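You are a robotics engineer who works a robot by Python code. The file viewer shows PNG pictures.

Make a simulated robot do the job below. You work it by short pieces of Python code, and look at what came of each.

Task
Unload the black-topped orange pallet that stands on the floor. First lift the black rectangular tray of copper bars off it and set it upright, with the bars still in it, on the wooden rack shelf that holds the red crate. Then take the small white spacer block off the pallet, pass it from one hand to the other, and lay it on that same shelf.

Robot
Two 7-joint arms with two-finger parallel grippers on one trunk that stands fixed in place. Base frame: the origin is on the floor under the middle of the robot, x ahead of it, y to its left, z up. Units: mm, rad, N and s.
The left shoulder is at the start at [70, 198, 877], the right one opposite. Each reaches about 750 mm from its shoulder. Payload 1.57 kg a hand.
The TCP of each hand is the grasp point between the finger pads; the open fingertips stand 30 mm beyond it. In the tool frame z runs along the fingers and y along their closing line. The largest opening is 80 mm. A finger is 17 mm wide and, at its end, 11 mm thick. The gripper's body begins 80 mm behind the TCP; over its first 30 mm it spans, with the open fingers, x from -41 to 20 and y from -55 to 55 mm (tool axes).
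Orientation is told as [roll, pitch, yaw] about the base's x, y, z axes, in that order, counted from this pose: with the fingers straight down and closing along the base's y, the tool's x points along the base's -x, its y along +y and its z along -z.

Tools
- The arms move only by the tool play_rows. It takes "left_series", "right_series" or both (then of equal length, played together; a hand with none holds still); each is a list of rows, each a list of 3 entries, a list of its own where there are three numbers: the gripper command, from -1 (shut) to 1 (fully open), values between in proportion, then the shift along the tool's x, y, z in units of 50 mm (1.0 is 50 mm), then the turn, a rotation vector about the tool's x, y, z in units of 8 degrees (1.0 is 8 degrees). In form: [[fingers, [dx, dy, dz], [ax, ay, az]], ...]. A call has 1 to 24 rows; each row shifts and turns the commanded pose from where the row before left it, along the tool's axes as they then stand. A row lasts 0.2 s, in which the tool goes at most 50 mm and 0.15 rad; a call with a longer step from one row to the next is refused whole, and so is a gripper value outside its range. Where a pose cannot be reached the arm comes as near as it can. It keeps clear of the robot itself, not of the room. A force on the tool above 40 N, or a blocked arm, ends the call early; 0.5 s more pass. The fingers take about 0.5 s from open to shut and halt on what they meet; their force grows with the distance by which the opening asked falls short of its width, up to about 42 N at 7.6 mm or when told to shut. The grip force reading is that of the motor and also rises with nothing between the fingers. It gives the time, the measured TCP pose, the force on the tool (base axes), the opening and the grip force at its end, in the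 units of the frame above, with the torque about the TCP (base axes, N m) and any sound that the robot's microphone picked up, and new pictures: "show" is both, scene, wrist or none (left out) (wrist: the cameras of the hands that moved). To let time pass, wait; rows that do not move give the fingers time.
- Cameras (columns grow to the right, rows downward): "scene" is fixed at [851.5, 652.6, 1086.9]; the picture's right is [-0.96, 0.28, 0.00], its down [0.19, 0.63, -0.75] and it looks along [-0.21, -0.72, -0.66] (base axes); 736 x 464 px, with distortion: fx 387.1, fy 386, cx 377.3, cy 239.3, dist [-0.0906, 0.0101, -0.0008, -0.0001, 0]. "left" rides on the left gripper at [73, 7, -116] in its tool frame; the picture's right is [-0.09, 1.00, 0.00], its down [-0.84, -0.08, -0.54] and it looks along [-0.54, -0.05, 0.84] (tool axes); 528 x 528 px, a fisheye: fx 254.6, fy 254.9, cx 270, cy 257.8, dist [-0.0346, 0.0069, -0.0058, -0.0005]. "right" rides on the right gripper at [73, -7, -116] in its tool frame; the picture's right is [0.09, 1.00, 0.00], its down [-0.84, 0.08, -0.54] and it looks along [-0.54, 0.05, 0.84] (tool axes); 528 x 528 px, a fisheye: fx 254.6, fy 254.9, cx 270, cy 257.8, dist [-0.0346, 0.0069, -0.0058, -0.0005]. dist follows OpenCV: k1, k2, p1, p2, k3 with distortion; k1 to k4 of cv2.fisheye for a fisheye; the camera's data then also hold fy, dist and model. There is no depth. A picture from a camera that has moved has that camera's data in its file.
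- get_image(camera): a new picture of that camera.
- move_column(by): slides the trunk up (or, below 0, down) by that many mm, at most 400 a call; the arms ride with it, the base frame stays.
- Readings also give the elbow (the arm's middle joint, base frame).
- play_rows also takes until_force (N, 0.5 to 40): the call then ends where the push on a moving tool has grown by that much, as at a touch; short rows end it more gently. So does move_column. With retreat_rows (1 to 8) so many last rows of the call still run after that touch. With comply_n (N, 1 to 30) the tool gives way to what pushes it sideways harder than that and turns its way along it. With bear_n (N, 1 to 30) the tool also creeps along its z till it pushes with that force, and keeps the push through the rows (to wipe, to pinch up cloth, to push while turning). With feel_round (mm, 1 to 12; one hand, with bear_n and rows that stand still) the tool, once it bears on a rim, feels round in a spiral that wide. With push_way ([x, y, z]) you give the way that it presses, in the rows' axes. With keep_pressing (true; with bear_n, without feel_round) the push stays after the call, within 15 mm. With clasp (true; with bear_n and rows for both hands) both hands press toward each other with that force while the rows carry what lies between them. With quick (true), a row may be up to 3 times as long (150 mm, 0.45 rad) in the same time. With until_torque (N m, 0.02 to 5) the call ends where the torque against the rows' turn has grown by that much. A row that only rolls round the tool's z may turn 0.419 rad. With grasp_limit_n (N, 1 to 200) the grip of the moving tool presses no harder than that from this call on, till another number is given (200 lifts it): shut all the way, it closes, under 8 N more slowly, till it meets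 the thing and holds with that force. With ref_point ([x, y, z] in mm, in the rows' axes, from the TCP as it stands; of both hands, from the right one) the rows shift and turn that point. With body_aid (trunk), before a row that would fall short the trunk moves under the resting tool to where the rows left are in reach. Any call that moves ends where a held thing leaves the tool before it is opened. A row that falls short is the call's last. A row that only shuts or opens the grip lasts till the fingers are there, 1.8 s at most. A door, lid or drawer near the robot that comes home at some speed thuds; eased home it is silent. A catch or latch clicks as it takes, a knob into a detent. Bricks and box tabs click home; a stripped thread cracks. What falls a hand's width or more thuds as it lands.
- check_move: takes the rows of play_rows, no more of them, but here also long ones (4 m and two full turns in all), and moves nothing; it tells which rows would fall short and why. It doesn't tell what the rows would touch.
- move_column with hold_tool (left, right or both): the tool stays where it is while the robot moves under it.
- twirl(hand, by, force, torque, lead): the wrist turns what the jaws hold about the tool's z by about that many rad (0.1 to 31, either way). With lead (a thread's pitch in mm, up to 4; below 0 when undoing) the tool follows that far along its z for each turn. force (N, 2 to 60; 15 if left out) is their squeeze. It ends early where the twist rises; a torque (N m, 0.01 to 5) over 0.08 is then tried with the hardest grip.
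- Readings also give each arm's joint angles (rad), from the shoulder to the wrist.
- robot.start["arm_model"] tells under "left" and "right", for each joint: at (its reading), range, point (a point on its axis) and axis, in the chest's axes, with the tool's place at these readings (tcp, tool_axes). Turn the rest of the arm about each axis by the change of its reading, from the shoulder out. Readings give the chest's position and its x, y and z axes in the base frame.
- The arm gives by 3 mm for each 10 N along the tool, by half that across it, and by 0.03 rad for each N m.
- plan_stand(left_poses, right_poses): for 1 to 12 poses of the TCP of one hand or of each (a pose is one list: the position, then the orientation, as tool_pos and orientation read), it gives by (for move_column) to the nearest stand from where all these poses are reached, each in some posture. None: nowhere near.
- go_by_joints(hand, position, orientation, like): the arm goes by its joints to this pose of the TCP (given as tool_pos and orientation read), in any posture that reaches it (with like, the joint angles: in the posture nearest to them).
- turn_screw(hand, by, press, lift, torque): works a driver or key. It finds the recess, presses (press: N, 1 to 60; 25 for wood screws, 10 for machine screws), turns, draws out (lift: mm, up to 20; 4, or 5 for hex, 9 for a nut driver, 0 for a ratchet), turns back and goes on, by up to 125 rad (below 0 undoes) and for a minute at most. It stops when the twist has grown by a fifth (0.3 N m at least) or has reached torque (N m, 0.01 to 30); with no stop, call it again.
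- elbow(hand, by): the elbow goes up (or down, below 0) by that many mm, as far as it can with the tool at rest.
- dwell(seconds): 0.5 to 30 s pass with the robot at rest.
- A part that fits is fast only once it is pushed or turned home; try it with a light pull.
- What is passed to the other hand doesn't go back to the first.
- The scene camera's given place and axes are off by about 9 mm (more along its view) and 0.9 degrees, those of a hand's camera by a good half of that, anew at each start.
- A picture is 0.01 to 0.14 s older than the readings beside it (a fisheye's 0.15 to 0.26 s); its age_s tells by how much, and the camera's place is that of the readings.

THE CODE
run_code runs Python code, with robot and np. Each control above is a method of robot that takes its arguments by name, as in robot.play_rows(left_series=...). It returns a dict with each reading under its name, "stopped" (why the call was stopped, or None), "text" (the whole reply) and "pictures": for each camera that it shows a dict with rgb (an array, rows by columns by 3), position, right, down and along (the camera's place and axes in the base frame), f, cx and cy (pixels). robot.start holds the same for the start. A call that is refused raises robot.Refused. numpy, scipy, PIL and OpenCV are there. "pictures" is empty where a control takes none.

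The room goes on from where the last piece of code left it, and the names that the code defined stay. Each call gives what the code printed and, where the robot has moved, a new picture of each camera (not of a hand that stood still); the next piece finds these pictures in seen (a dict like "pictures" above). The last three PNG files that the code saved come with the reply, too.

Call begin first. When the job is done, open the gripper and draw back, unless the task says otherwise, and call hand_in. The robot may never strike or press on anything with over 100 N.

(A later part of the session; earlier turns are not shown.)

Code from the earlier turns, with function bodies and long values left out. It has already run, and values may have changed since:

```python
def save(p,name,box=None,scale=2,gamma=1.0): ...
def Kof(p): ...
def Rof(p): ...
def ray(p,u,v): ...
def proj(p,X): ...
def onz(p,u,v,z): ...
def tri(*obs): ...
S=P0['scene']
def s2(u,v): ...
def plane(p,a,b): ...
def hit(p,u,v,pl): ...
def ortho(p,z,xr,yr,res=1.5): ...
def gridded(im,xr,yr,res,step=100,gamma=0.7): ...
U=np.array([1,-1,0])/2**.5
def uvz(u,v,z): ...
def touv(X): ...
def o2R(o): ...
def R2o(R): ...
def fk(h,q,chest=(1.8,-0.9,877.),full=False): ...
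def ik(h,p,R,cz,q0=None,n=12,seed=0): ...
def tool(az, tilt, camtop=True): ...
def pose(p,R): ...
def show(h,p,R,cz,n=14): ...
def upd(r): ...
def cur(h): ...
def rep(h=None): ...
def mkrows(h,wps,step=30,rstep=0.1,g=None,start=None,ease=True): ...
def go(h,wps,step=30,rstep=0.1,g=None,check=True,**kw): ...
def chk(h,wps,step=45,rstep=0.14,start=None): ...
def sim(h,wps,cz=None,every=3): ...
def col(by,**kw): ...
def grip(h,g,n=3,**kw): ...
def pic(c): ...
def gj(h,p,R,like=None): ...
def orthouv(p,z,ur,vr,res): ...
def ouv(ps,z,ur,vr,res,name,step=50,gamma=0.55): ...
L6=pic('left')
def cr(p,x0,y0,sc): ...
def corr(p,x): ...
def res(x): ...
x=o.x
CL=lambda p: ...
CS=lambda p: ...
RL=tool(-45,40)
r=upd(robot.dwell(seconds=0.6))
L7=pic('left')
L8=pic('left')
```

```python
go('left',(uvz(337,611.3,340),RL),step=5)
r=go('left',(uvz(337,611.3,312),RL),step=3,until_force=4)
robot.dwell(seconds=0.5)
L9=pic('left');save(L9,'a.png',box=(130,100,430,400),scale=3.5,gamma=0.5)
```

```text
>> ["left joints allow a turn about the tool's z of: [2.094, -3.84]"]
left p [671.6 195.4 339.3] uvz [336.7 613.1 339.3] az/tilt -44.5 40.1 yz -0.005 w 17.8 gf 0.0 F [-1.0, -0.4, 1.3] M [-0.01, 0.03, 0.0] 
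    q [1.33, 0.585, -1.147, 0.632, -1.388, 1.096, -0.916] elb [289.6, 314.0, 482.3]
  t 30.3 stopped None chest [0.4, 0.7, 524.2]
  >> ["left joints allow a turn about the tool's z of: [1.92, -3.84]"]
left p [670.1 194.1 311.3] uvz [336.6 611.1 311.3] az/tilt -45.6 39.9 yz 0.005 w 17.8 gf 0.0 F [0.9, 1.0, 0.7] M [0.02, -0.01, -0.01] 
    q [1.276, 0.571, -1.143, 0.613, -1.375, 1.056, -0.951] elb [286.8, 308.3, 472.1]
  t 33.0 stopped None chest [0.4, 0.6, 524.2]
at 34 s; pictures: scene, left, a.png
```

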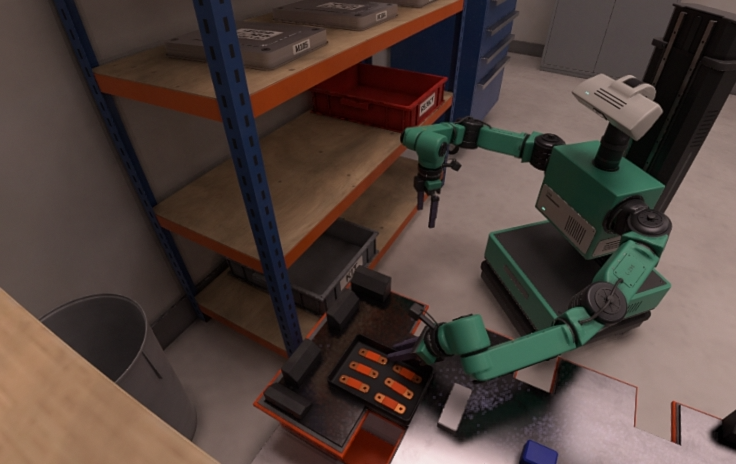

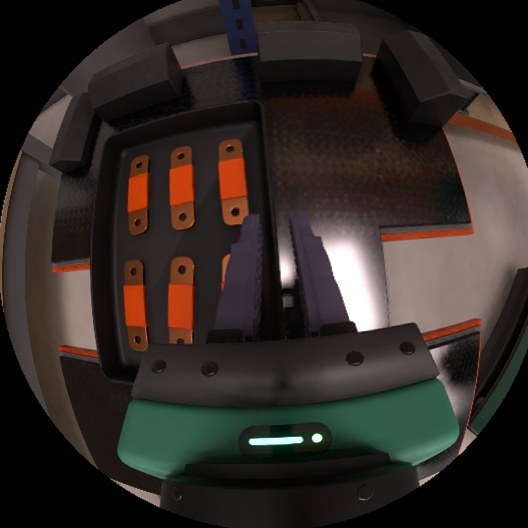

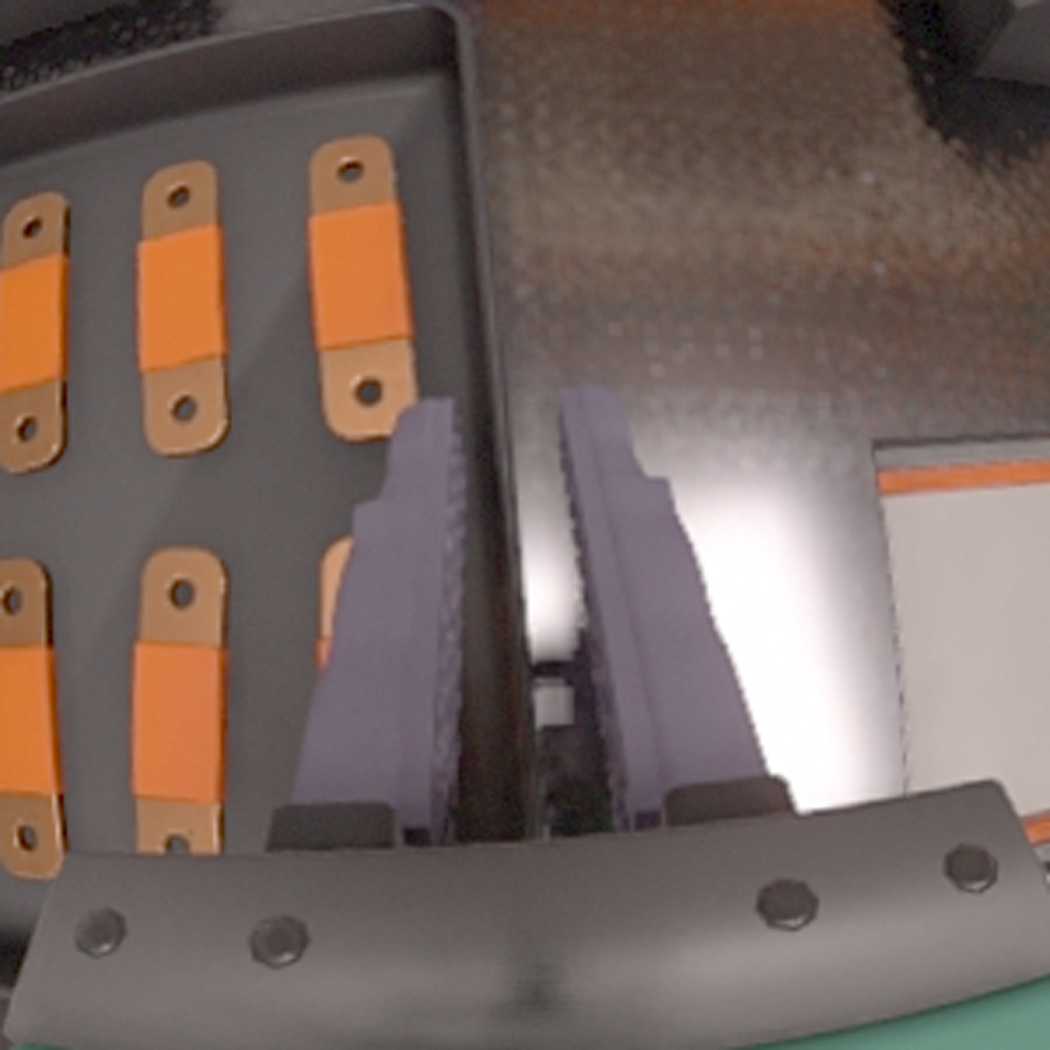

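```python
grip('left',-0.8,2);grip('left',-1.0,5)
L10=pic('left')
def rel(h,dp,step=10,**kw):
    p,R=cur(h);return go(h,(p+np.array(dp,float),R),step=step,**kw)
rel('left',[0,0,18],step=3)
upd(robot.dwell(seconds=1.0));rep('left')
L11=pic('left');save(L10,'a.png',box=(60,80,360,400),scale=3,gamma=0.5);save(L11,'b.png',box=(60,80,360,400),scale=3,gamma=0.5)
save(pic('scene'),'c.png',box=(280,270,520,450),scale=5,gamma=0.5)
```

```text
left p [670.2 194.2 311.5] uvz [336.6 611.2 311.5] az/tilt -45.5 39.9 yz 0.005 w 7.7 gf 0.1 F [-0.2, -0.3, 0.5] M [-0.02, 0.0, -0.03] 
    q [1.276, 0.569, -1.143, 0.609, -1.374, 1.058, -0.953] elb [286.8, 308.3, 472.1]
  t 34.3 stopped None chest [0.4, 0.6, 524.2]
left p [670.6 194.  311.5] uvz [337.  611.4 311.5] az/tilt -45.1 39.8 yz 0.002 w 1.8 gf 42.1 F [0.0, -0.9, -0.1] M [-0.22, -0.33, -0.13] 
    q [1.278, 0.569, -1.143, 0.609, -1.375, 1.056, -0.953] elb [286.7, 310.8, 469.2]
  t 35.7 stopped None chest [0.4, 0.6, 524.2]
  >> ["left joints allow a turn about the tool's z of: [2.094, -3.84]"]
left p [669.5 193.6 329.7] uvz [336.5 610.3 329.7] az/tilt -45.6 39.9 yz 0.008 w 1.8 gf 42.0 F [0.3, 0.3, -4.0] M [-0.2, 0.21, 0.03] 
    q [1.309, 0.581, -1.145, 0.63, -1.382, 1.086, -0.92] elb [288.2, 313.8, 480.0]
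  t 37.2 stopped None chest [0.8, 0.7, 524.2]
left p [669.6 193.8 329.7] uvz [336.4 610.5 329.7] az/tilt -45.6 39.9 yz 0.008 w 1.8 gf 42.0 F [0.2, -0.2, -3.4] M [-0.14, 0.22, 0.02] 
    q [1.309, 0.581, -1.145, 0.632, -1.381, 1.086, -0.92] elb [290.4, 312.5, 477.9]
  t 38.2 stopped None chest [0.8, 0.7, 524.2]
at 38 s; pictures: scene, left, a.png, b.png, c.png
```

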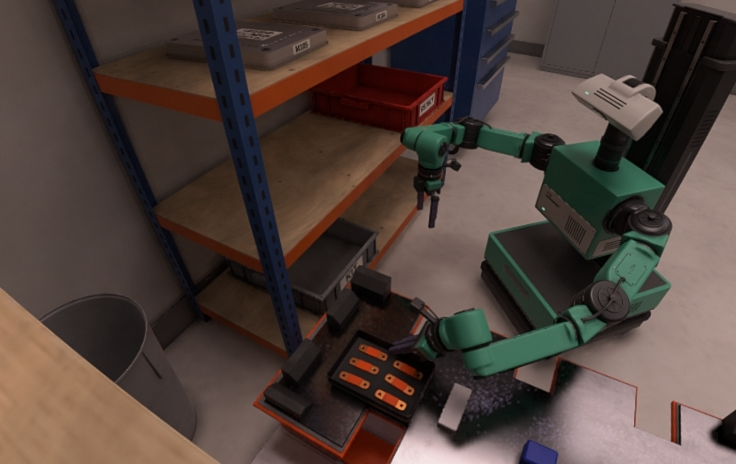

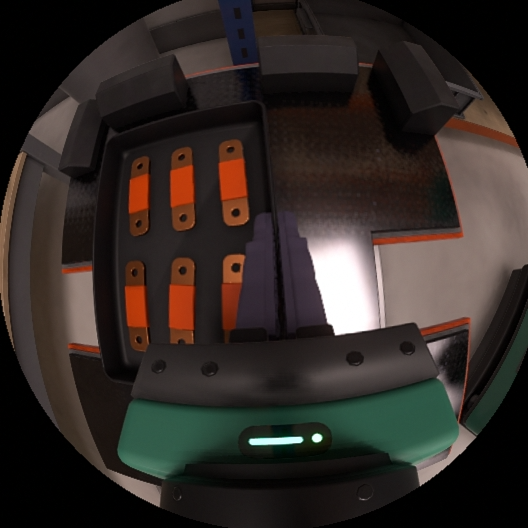

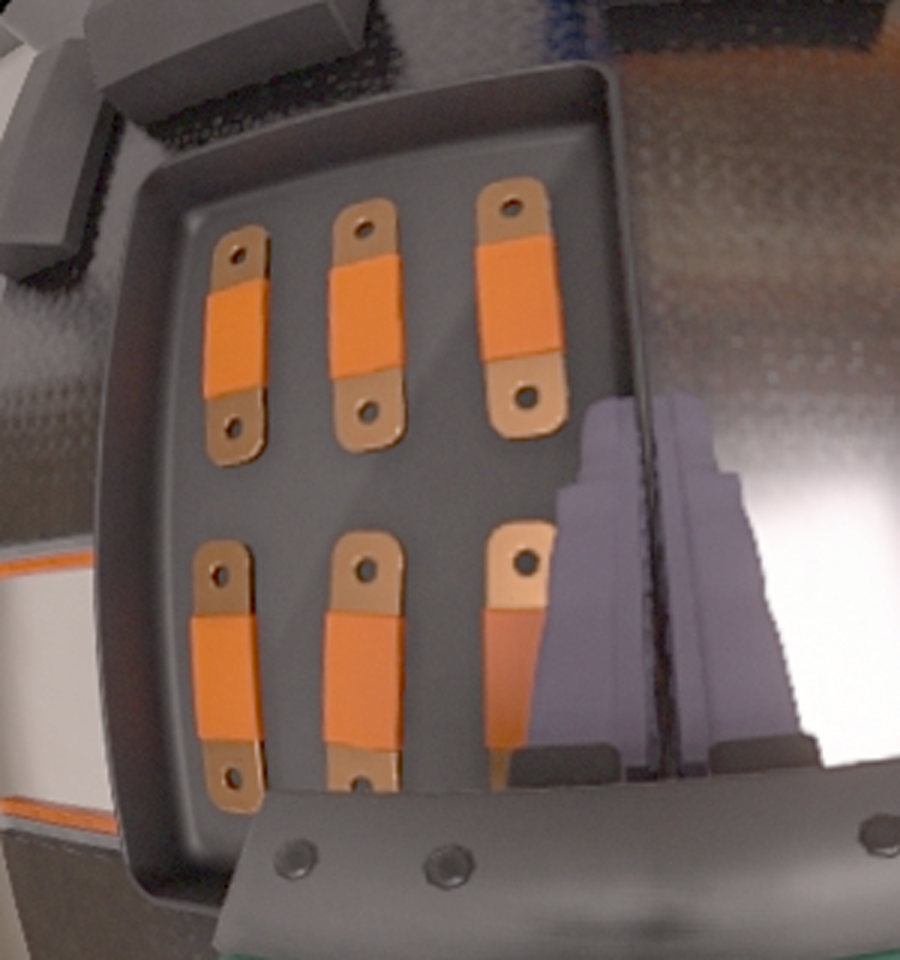

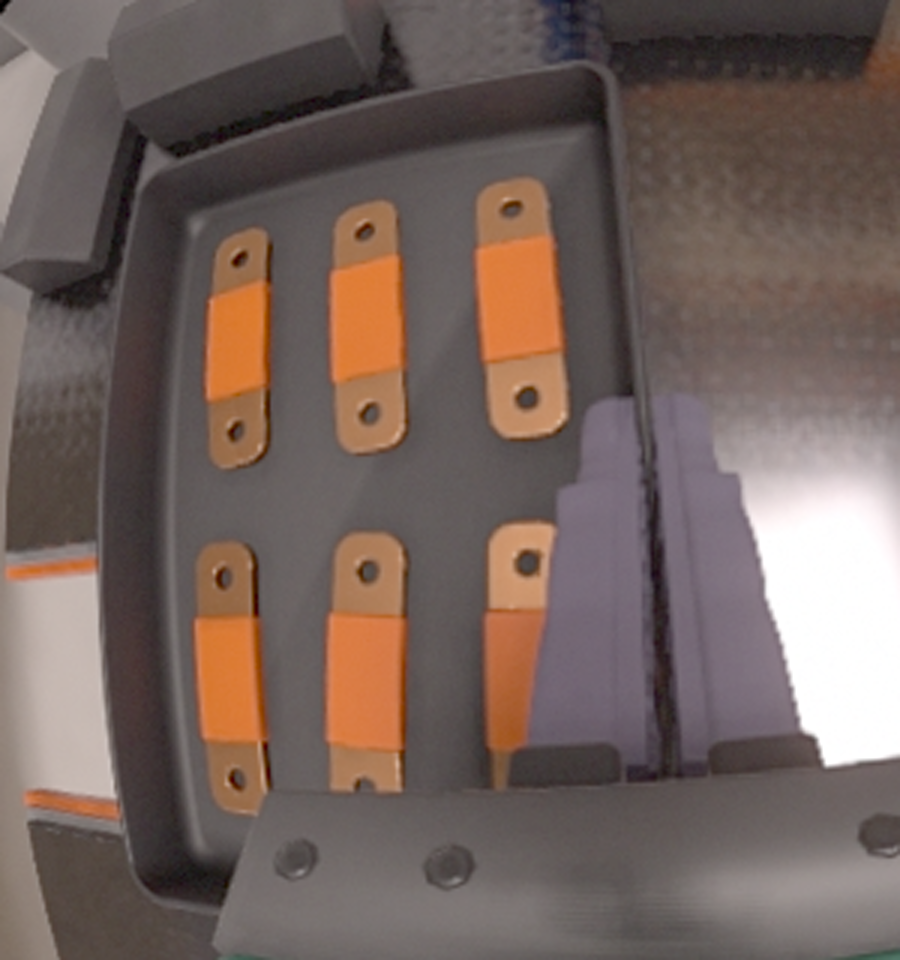

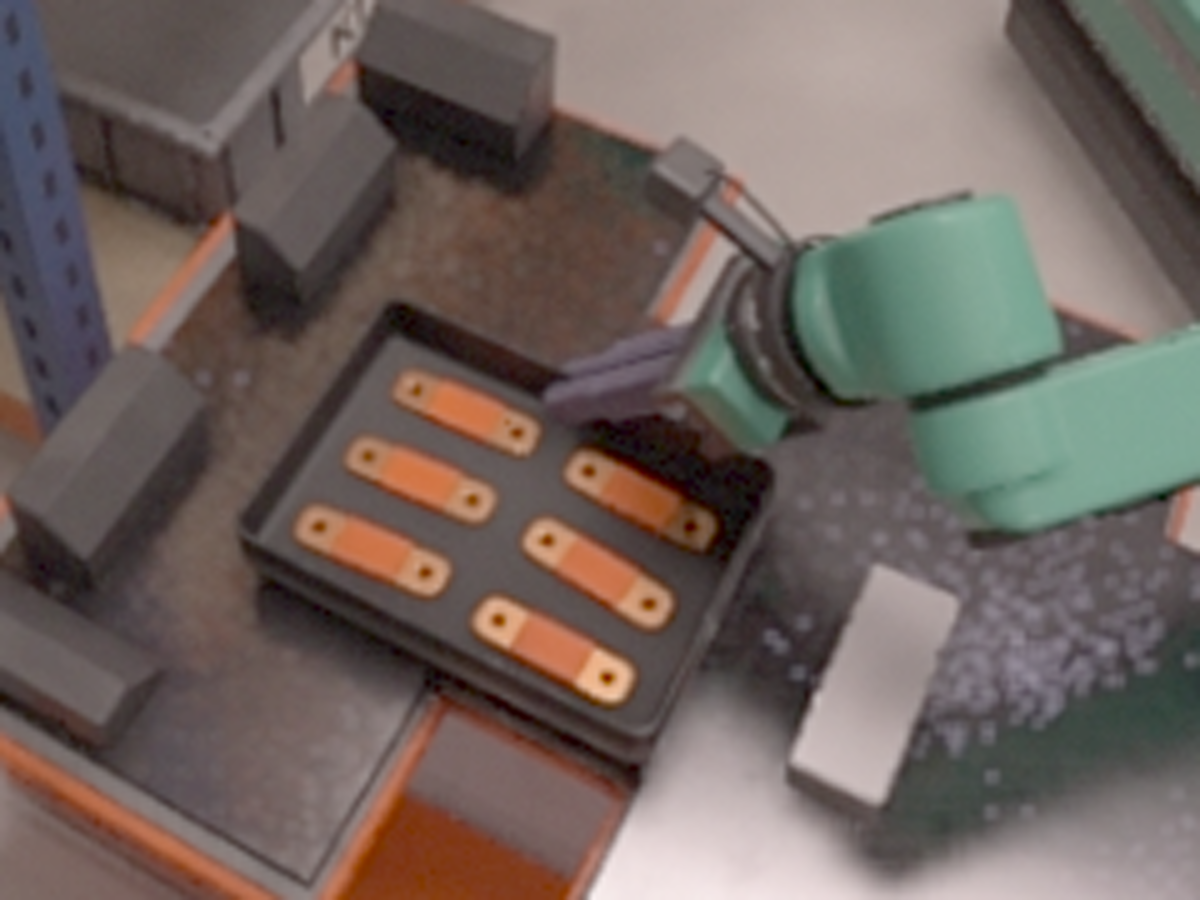

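```python
rel('left',[0,0,50],step=8)
col(260)
Sc=CS(S)
for nm,uv in dict(up_top=(520,187),up_bot=(520,231),up_top2=(800,52),up_bot2=(800,82),mid_top=(580,505),mid_top2=(800,292),mid_bot=(580,534)).items():
    print(nm,[touv(hit(Sc,uv[0]/2,uv[1]/2,(U,u0))) for u0 in (610,625)])
```

```text
>> ["left joints allow a turn about the tool's z of: [2.094, -3.84]"]
left p [669.8 193.2 379.6] uvz [337.  610.2 379.6] az/tilt -45.6 39.9 yz 0.008 w 1.8 gf 42.3 F [0.1, -0.2, -3.0] M [-0.14, 0.23, 0.02] 
    q [1.41, 0.59, -1.152, 0.646, -1.4, 1.171, -0.857] elb [293.7, 318.0, 499.9]
  t 40.2 stopped None chest [0.8, 0.7, 524.2]
left p [670.3 192.5 639.1] uvz [337.9 610.1 639.1] az/tilt -45.3 39.9 yz 0.005 w 1.8 gf 42.0 F [0.2, 0.1, -4.2] M [-0.18, 0.27, 0.03] 
    q [1.408, 0.595, -1.145, 0.656, -1.408, 1.171, -0.852] elb [291.9, 318.2, 760.3]
right p [ 458.6 -190.   653.2] uvz [458.6 189.9 653.2] az/tilt 153.5 0.1 yz 0.001 w 79.8 gf 0.0 F [-0.6, 0.5, -0.8] M [0.0, -0.04, -0.01] 
    q [1.552, 0.874, -1.276, 1.503, -1.604, 1.85, -2.52] elb [252.2, -373.7, 786.5]
  t 43.7 stopped None chest [3.8, 0.7, 781.7]
up_top [array([610. , 610.3, 852. ]), array([625. , 595.7, 844.6])]
up_bot [array([610. , 619.9, 817.8]), array([625. , 605.5, 809.2])]
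up_top2 [array([610. ,  87.2, 853.9]), array([625. ,  55.6, 846.6])]
up_bot2 [array([610. ,  84.8, 816.7]), array([625. ,  53.1, 808.2])]
mid_top [array([610. , 616. , 500.4]), array([625. , 601.5, 481.6])]
mid_top2 [array([610. ,  62.9, 500. ]), array([625. ,  30.5, 481.2])]
mid_bot [array([610. , 625.4, 463.2]), array([625. , 611.2, 443.2])]
at 44 s; pictures: scene, right, left
```

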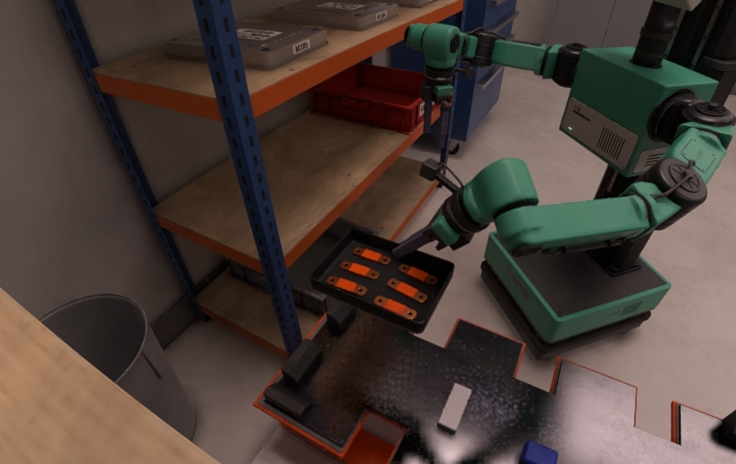

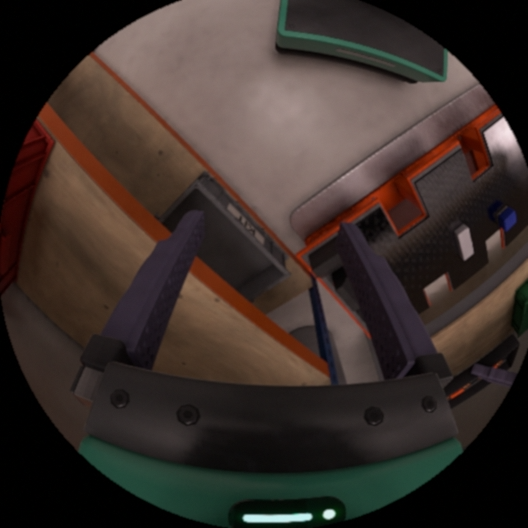

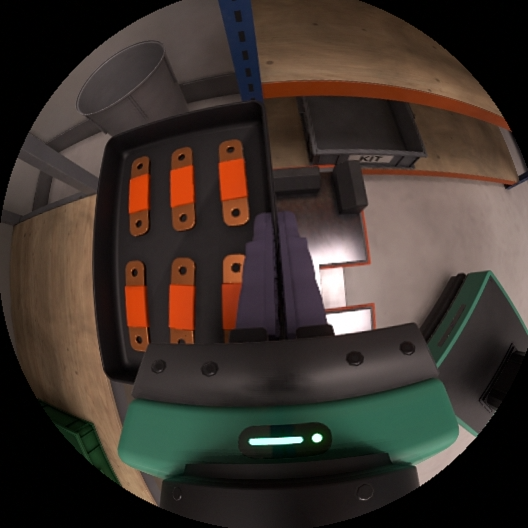

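```python
wp=[(np.array([520,190,640.]),tool(-70,40)),(np.array([370,100,640.]),tool(-90,40))]
sim('left',wp);chk('left',wp)
go('left',wp,step=18,rstep=0.06)
wr=[(np.array([450,-150,740.]),tool(150,12)),(np.array([490,-30,740.]),tool(90,45))]
sim('right',wr);chk('right',wr)
```

```text
0 0.0 [1.34, 0.73, -1.12, 0.87, -1.37, 1.21, -0.88]
3 0.0 [1.18, 1.06, -1.06, 1.36, -1.2, 1.31, -1.02]
6 0.0 [1.09, 1.21, -1.05, 1.76, -1.15, 1.27, -0.99]
8 0.0 [1.07, 1.26, -1.05, 1.98, -1.13, 1.24, -0.96]
every row is in reach
  >> ["left joints allow a turn about the tool's z of: [2.094, -4.014]"]
left p [367.9 101.1 641.2] uvz [188.7 331.6 641.2] az/tilt -90.3 39.6 yz 0.002 w 1.8 gf 42.2 F [-0.1, -0.7, -3.9] M [0.04, 0.28, 0.02] 
    q [1.023, 1.257, -1.004, 1.995, -1.154, 1.243, -0.949] elb [161.2, 428.3, 748.1]
  t 48.6 stopped None chest [2.5, 0.5, 787.5]
0 0.0 [1.57, 0.82, -1.27, 1.43, -1.58, 1.89, -2.42]
3 0.0 [1.77, 0.71, -1.44, 1.25, -1.35, 1.96, -2.11]
6 0.0 [1.81, 0.66, -1.51, 1.14, -1.15, 1.89, -1.82]
9 0.0 [1.74, 0.66, -1.47, 1.14, -1.03, 1.73, -1.52]
12 0.0 [1.66, 0.7, -1.43, 1.23, -0.95, 1.5, -1.21]
14 0.0 [1.61, 0.73, -1.42, 1.33, -0.93, 1.31, -1.0]
every row is in reach
at 49 s; pictures: scene, left
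```

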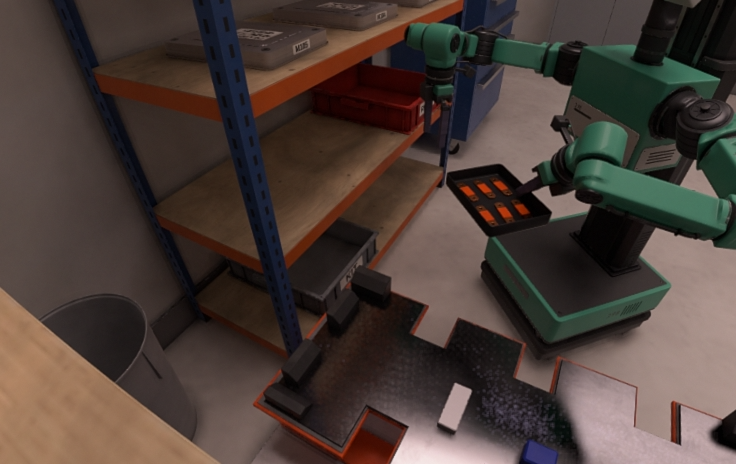

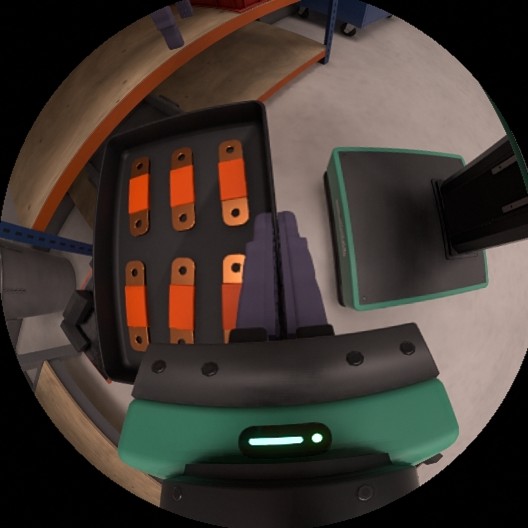

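```python
wr=[(np.array([460,-120,700.]),tool(140,22)),(np.array([495,10,730.]),tool(90,45))]
chk('right',wr)
go('right',wr,step=25,rstep=0.1)
robot.dwell(seconds=0.5)
R1=pic('right');
go('right',(np.array([502,70,700.]),tool(90,45)),g=-0.5,step=15)
robot.dwell(seconds=0.5)
R2=pic('right');L12=pic('left');S2=pic('scene')
save(R1,'a.png',box=(100,60,400,360),scale=3.5,gamma=0.5);save(R2,'b.png',box=(60,80,360,380),scale=3.5,gamma=0.5)
```

```text
every row is in reach
  >> ["right joints allow a turn about the tool's z of: [4.363, -2.094]"]
right p [494.9   8.9 729.5] uvz [343.7 356.2 729.5] az/tilt 90.0 45.0 yz 0.0 w 79.8 gf 0.1 F [-0.4, -0.5, 0.0] M [0.01, 0.01, -0.01] 
    q [1.548, 0.62, -1.316, 1.297, -1.044, 1.299, -0.918] elb [292.2, -320.9, 786.9]
  t 53.4 stopped None chest [2.0, 1.1, 783.1]
  >> ["right joints allow a turn about the tool's z of: [4.538, -2.094]"]
right p [500.3  71.7 700.6] uvz [303.1 404.5 700.6] az/tilt 90.2 44.9 yz -0.004 w 19.8 gf 0.1 F [-0.4, 0.1, -0.9] M [-0.03, 0.0, -0.02] 
    q [1.52, 0.438, -1.36, 1.194, -1.094, 1.203, -0.894] elb [309.2, -278.0, 779.4]
  t 55.4 stopped None chest [2.1, 1.1, 783.1]
at 56 s; pictures: scene, right, a.png, b.png
```

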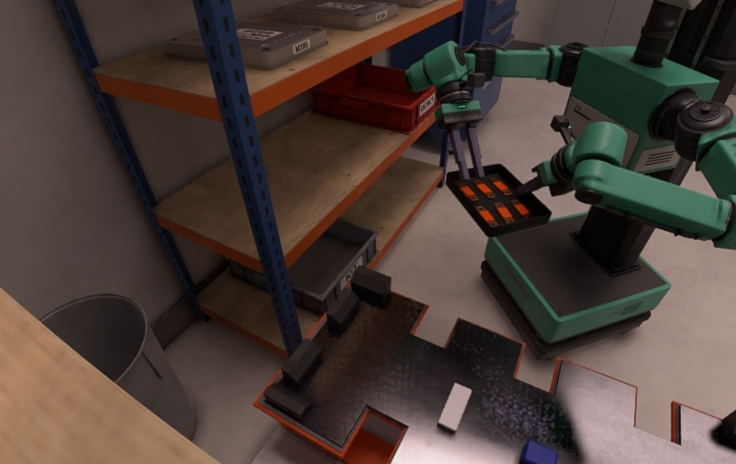

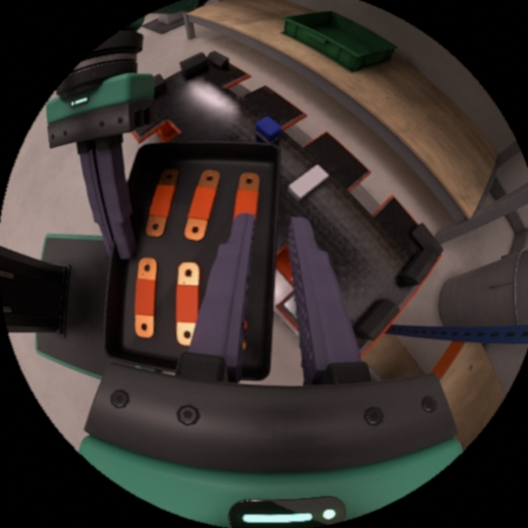

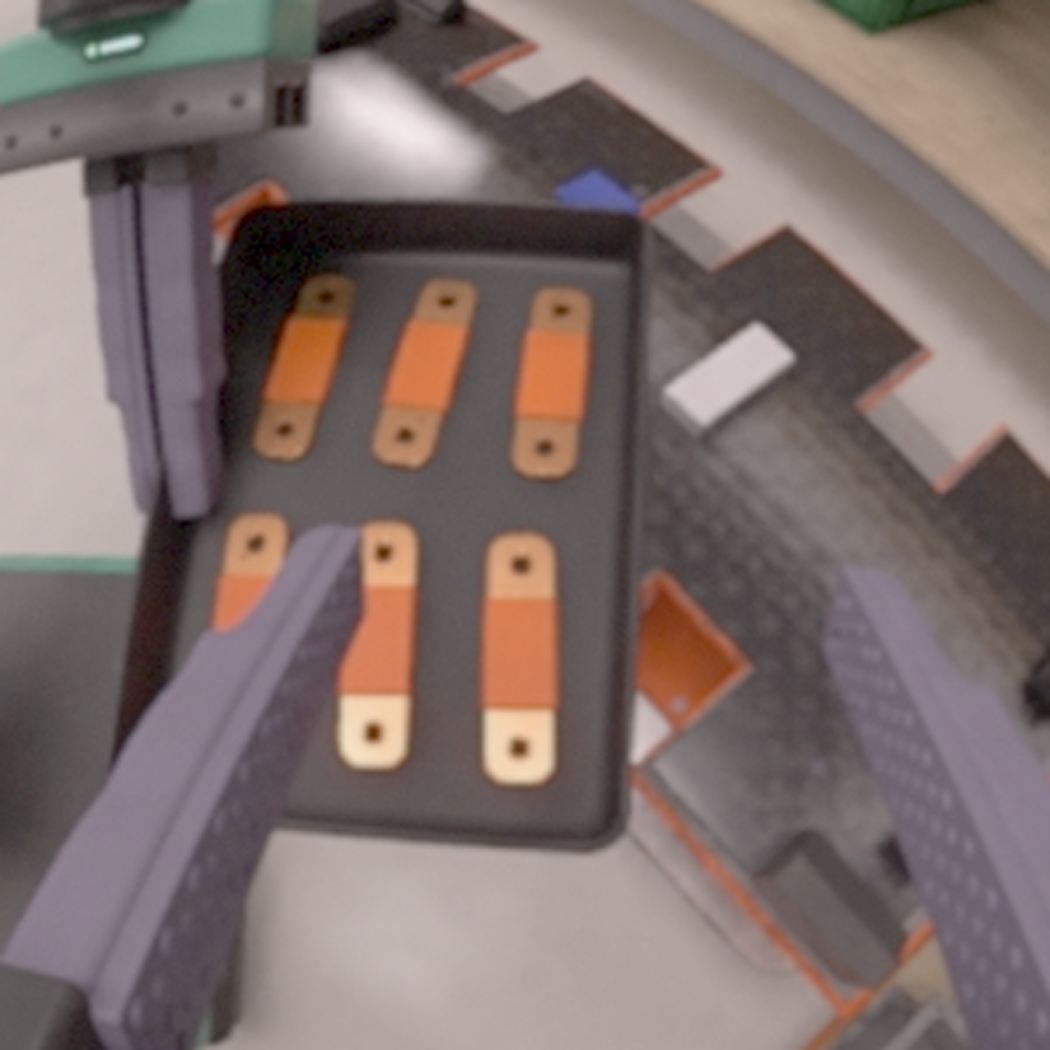

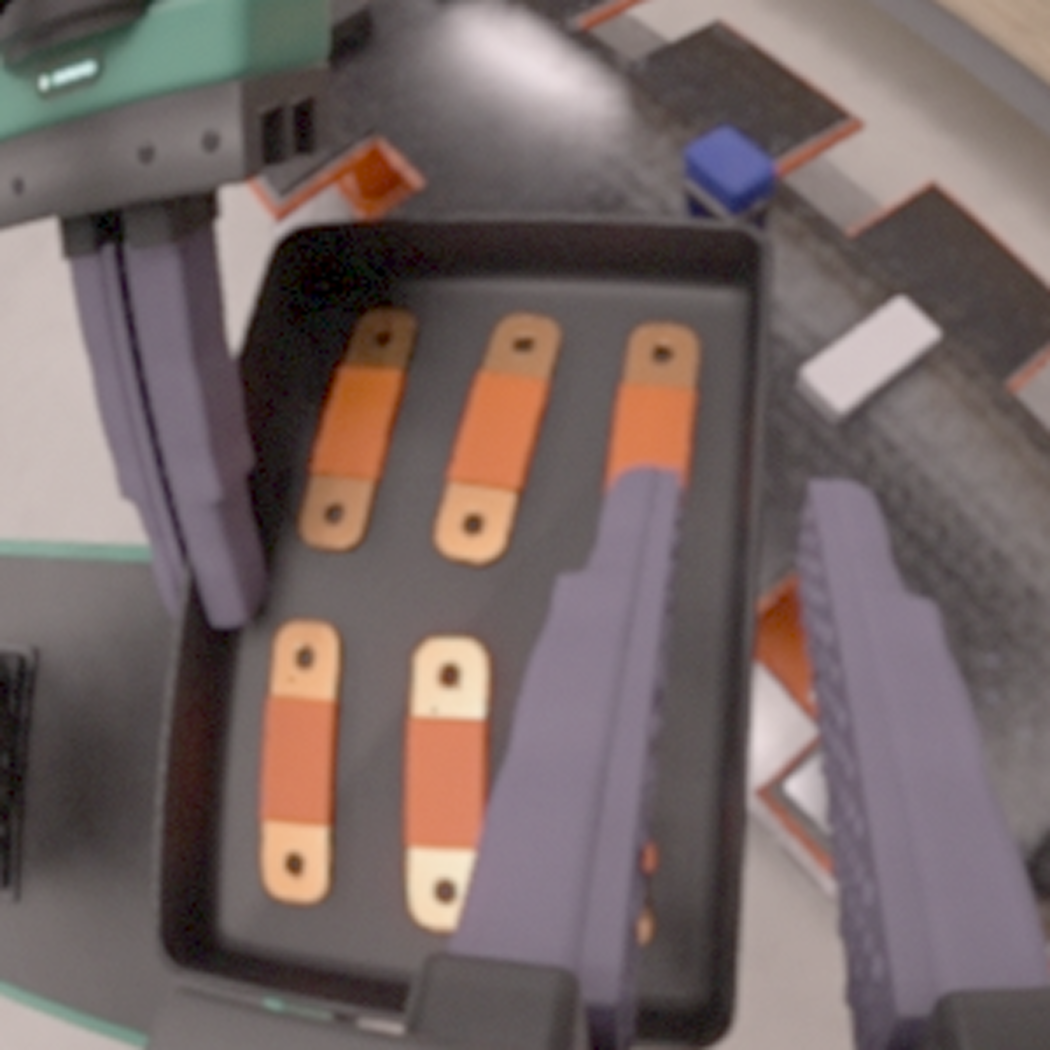

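```python
rep()
pg=np.array([670.6,194.0,311.5]);Rg=tool(-45.1,39.8)
pl_,Rl_=cur('left')
def traynow(X): return pl_+Rl_@Rg.T@(X-pg)
H=np.array([x[12+3*i:15+3*i] for i in range(12)])+[0,0,5]
Hn=np.array([traynow(h) for h in H]);print(Hn)
for u in (254,351,448): print('far rim',traynow(uvz(u,746,306)))
e=cr(R1,100,60,3.5);f=cr(R2,60,80,3.5)
obs={0:[f(294,863)],1:[e(255,543),f(304,657)],2:[e(284,430),f(334,513)],3:[e(325,297),f(382,339)],4:[e(373,733),f(445,891)],5:[e(383,552),f(449,675)],6:[e(404,434),f(472,524)],7:[e(446,301),f(523,344)],8:[e(519,748)],9:[e(521,565)],10:[e(544,447)],11:[e(561,310),f(662,353)]}
for i,t in obs.items():
    if len(t)>1: print(i,tri(*t),Hn[i])
print('block',touv(tri(e(730,373),f(870,355),cr(CS(S),240,250,4)(860,628))[0]))
```

```text
left p [368.2 101.3 641.6] uvz [188.7 332.  641.6] az/tilt -90.1 39.6 yz 0.002 w 1.8 gf 42.1 F [-0.5, -0.2, -4.1] M [0.05, 0.28, 0.01] 
    q [1.061, 1.26, -1.035, 1.995, -1.141, 1.239, -0.948] elb [161.2, 428.3, 748.1]
right p [500.3  71.7 700.6] uvz [303.1 404.5 700.6] az/tilt 90.2 44.9 yz -0.004 w 19.8 gf 0.1 F [-0.4, 0.1, -0.9] M [-0.03, 0.0, -0.02] 
    q [1.52, 0.438, -1.36, 1.194, -1.094, 1.203, -0.894] elb [309.2, -278.0, 779.4]
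  t 55.4 stopped None chest [2.1, 1.1, 783.1]
[[395.5  17.8 613.9]
 [393.4  70.  615.1]
 [396.1 108.  614.9]
 [399.5 159.9 615.2]
 [435.8  16.6 613.8]
 [432.9  68.3 614.2]
 [434.8 106.4 614.5]
 [441.  158.3 614.8]
 [476.3  14.6 612.5]
 [473.2  66.8 613. ]
 [477.2 105.1 613.5]
 [478.7 157.1 614.2]]
far rim [502.7 184.6 636.1]
far rim [502.9  87.6 635.7]
far rim [503.   -9.4 635.4]
1 (array([393.9,  69.5, 619.9]), [0.7, 0.7]) [393.4  70.  615.1]
2 (array([395.2, 109. , 619. ]), [0.7, 0.7]) [396.1 108.  614.9]
3 (array([398.6, 161.5, 620.7]), [0.6, 0.6]) [399.5 159.9 615.2]
4 (array([438.2,  15.3, 618.8]), [0.6, 0.6]) [435.8  16.6 613.8]
5 (array([434.5,  68.7, 619.4]), [0.6, 0.6]) [432.9  68.3 614.2]
6 (array([435.5, 107.7, 620.7]), [0.5, 0.5]) [434.8 106.4 614.5]
7 (array([440.8, 161.4, 619.4]), [0.7, 0.7]) [441.  158.3 614.8]
11 (array([479.5, 163.5, 614.8]), [0.7, 0.7]) [478.7 157.1 614.2]
block [176.2 674.8 301.6]
at 56 s; pictures: none, as the robot has not moved
```

```python
RR=tool(90,45)
go('right',(np.array([502.5,72,668.]),RR),step=6)
upd(robot.dwell(seconds=0.5));rep()
R3=pic('right');L13=pic('left')
save(R3,'a.png',box=(130,100,430,400),scale=3.5,gamma=0.5);save(L13,'b.png',box=(0,100,300,400),scale=3.5,gamma=0.5)
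```

```text
>> ["right joints allow a turn about the tool's z of: [4.538, -2.094]"]
right p [502.2  71.2 668.1] uvz [304.8 405.5 668.1] az/tilt 89.7 44.9 yz 0.004 w 19.8 gf 0.1 F [-0.1, -0.9, 0.6] M [-0.03, 0.01, -0.01] 
    q [1.457, 0.447, -1.375, 1.208, -1.121, 1.15, -0.932] elb [303.7, -283.6, 761.7]
  t 57.5 stopped None chest [2.1, 1.2, 783.1]
left p [368.2 101.4 641.5] uvz [188.7 332.1 641.5] az/tilt -90.1 39.6 yz 0.002 w 1.8 gf 41.4 F [0.8, 0.6, -3.3] M [0.06, 0.28, 0.0] 
    q [1.061, 1.26, -1.035, 1.995, -1.141, 1.241, -0.948] elb [161.2, 428.3, 748.1]
right p [502.3  71.  668.1] uvz [305.  405.4 668.1] az/tilt 89.6 44.9 yz 0.005 w 19.8 gf 0.2 F [-0.2, -0.3, 0.0] M [0.0, -0.04, 0.0] 
    q [1.457, 0.449, -1.375, 1.208, -1.121, 1.15, -0.932] elb [303.7, -283.6, 761.7]
  t 58.0 stopped None chest [2.1, 1.2, 783.1]
at 58 s; pictures: scene, right, a.png, b.png
```

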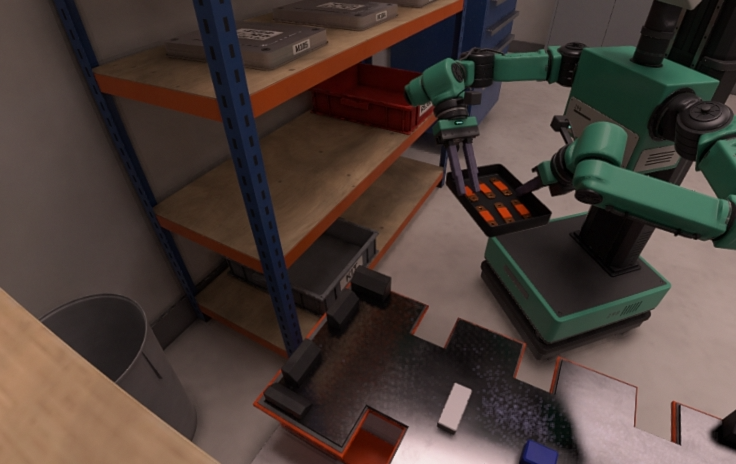

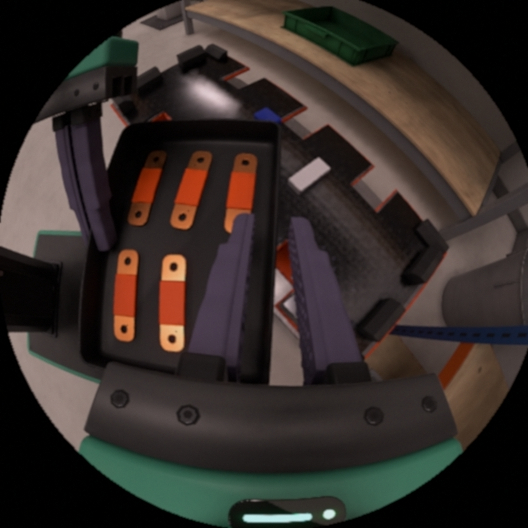

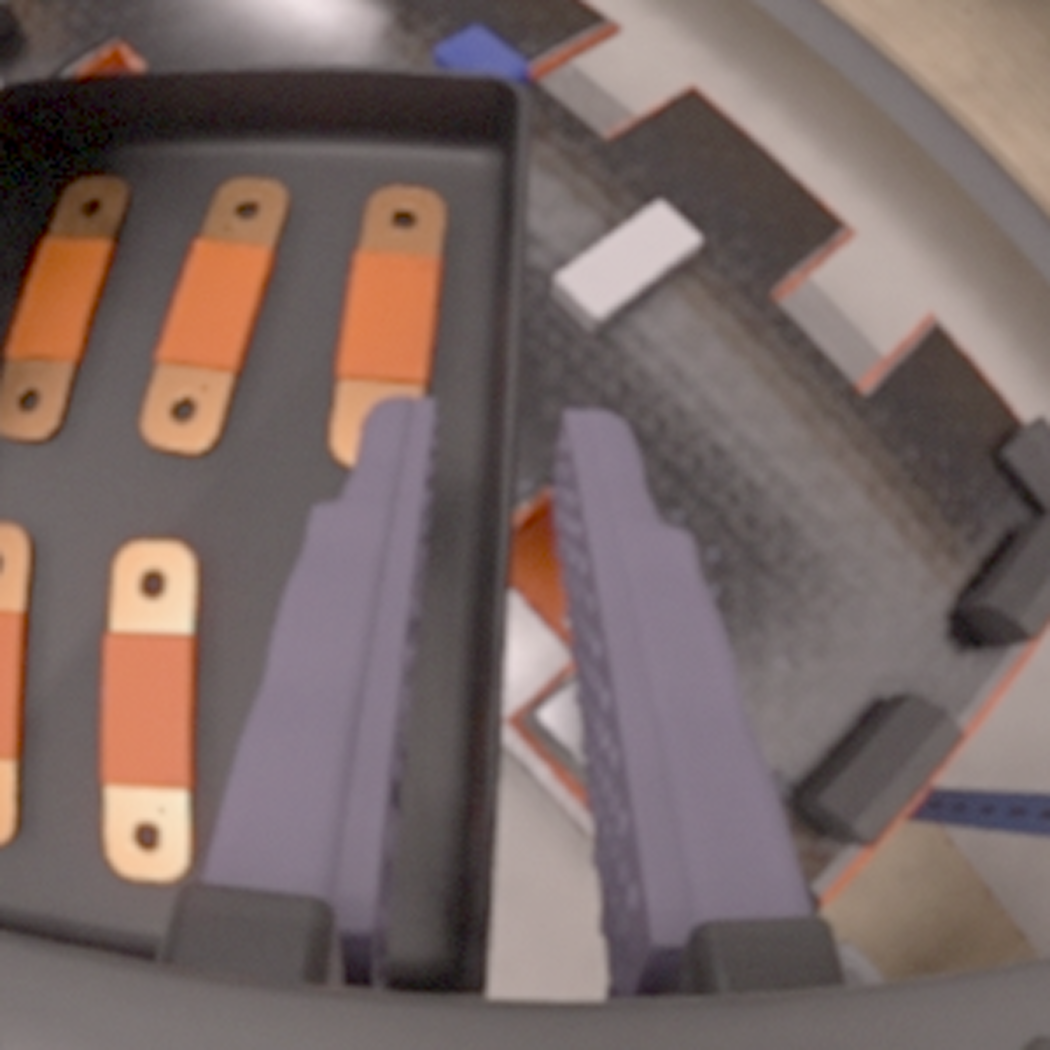

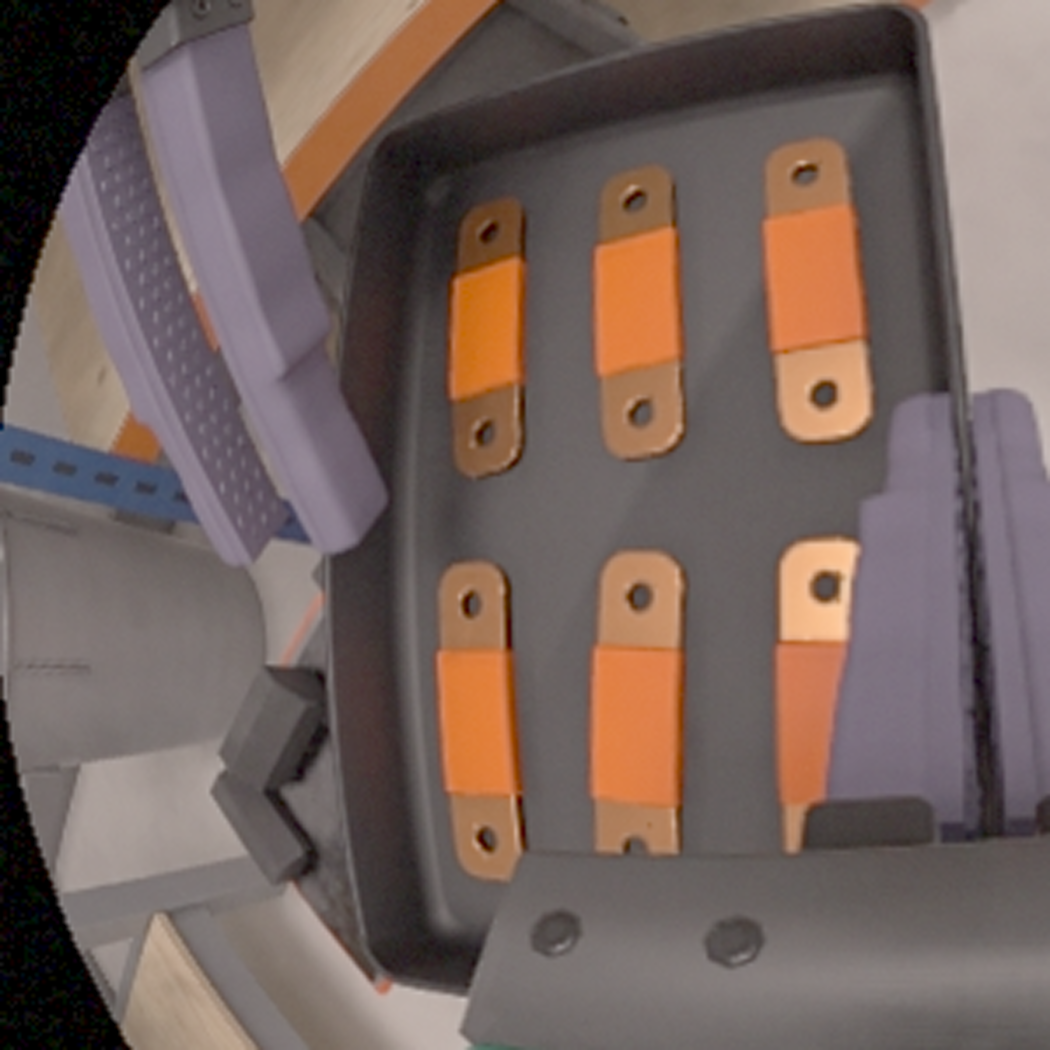

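```python
r=go('right',(np.array([503.2,72,640.5]),RR),step=3,until_force=2.5)
upd(robot.dwell(seconds=0.5));rep()
R4=pic('right');L14=pic('left')
save(R4,'a.png',box=(130,100,430,400),scale=3.5,gamma=0.5);save(L14,'b.png',box=(0,100,300,400),scale=3.5,gamma=0.5)
```

```text
>> ["right joints allow a turn about the tool's z of: [4.538, -1.92]"]
right p [504.6  71.  640.4] uvz [306.6 407.  640.4] az/tilt 89.5 44.9 yz 0.005 w 19.8 gf 0.0 F [-0.2, -0.1, 1.2] M [-0.02, 0.03, -0.01] 
    q [1.403, 0.449, -1.388, 1.204, -1.134, 1.11, -0.969] elb [304.8, -282.7, 752.1]
  t 60.5 stopped None chest [2.1, 1.2, 783.1]
left p [368.2 101.4 641.5] uvz [188.7 332.1 641.5] az/tilt -90.1 39.6 yz 0.002 w 1.8 gf 41.8 F [-1.2, 0.2, -4.4] M [0.02, 0.24, 0.01] 
    q [1.061, 1.26, -1.035, 1.995, -1.141, 1.241, -0.948] elb [161.2, 428.3, 748.1]
right p [504.1  72.4 640.1] uvz [305.3 407.6 640.1] az/tilt 89.7 44.7 yz 0.004 w 19.8 gf 0.0 F [-0.1, -0.1, -0.8] M [-0.04, 0.02, -0.01] 
    q [1.403, 0.449, -1.388, 1.206, -1.136, 1.108, -0.967] elb [304.8, -282.7, 752.1]
  t 61.0 stopped None chest [2.1, 1.2, 783.1]
at 61 s; pictures: scene, right, a.png, b.png
```

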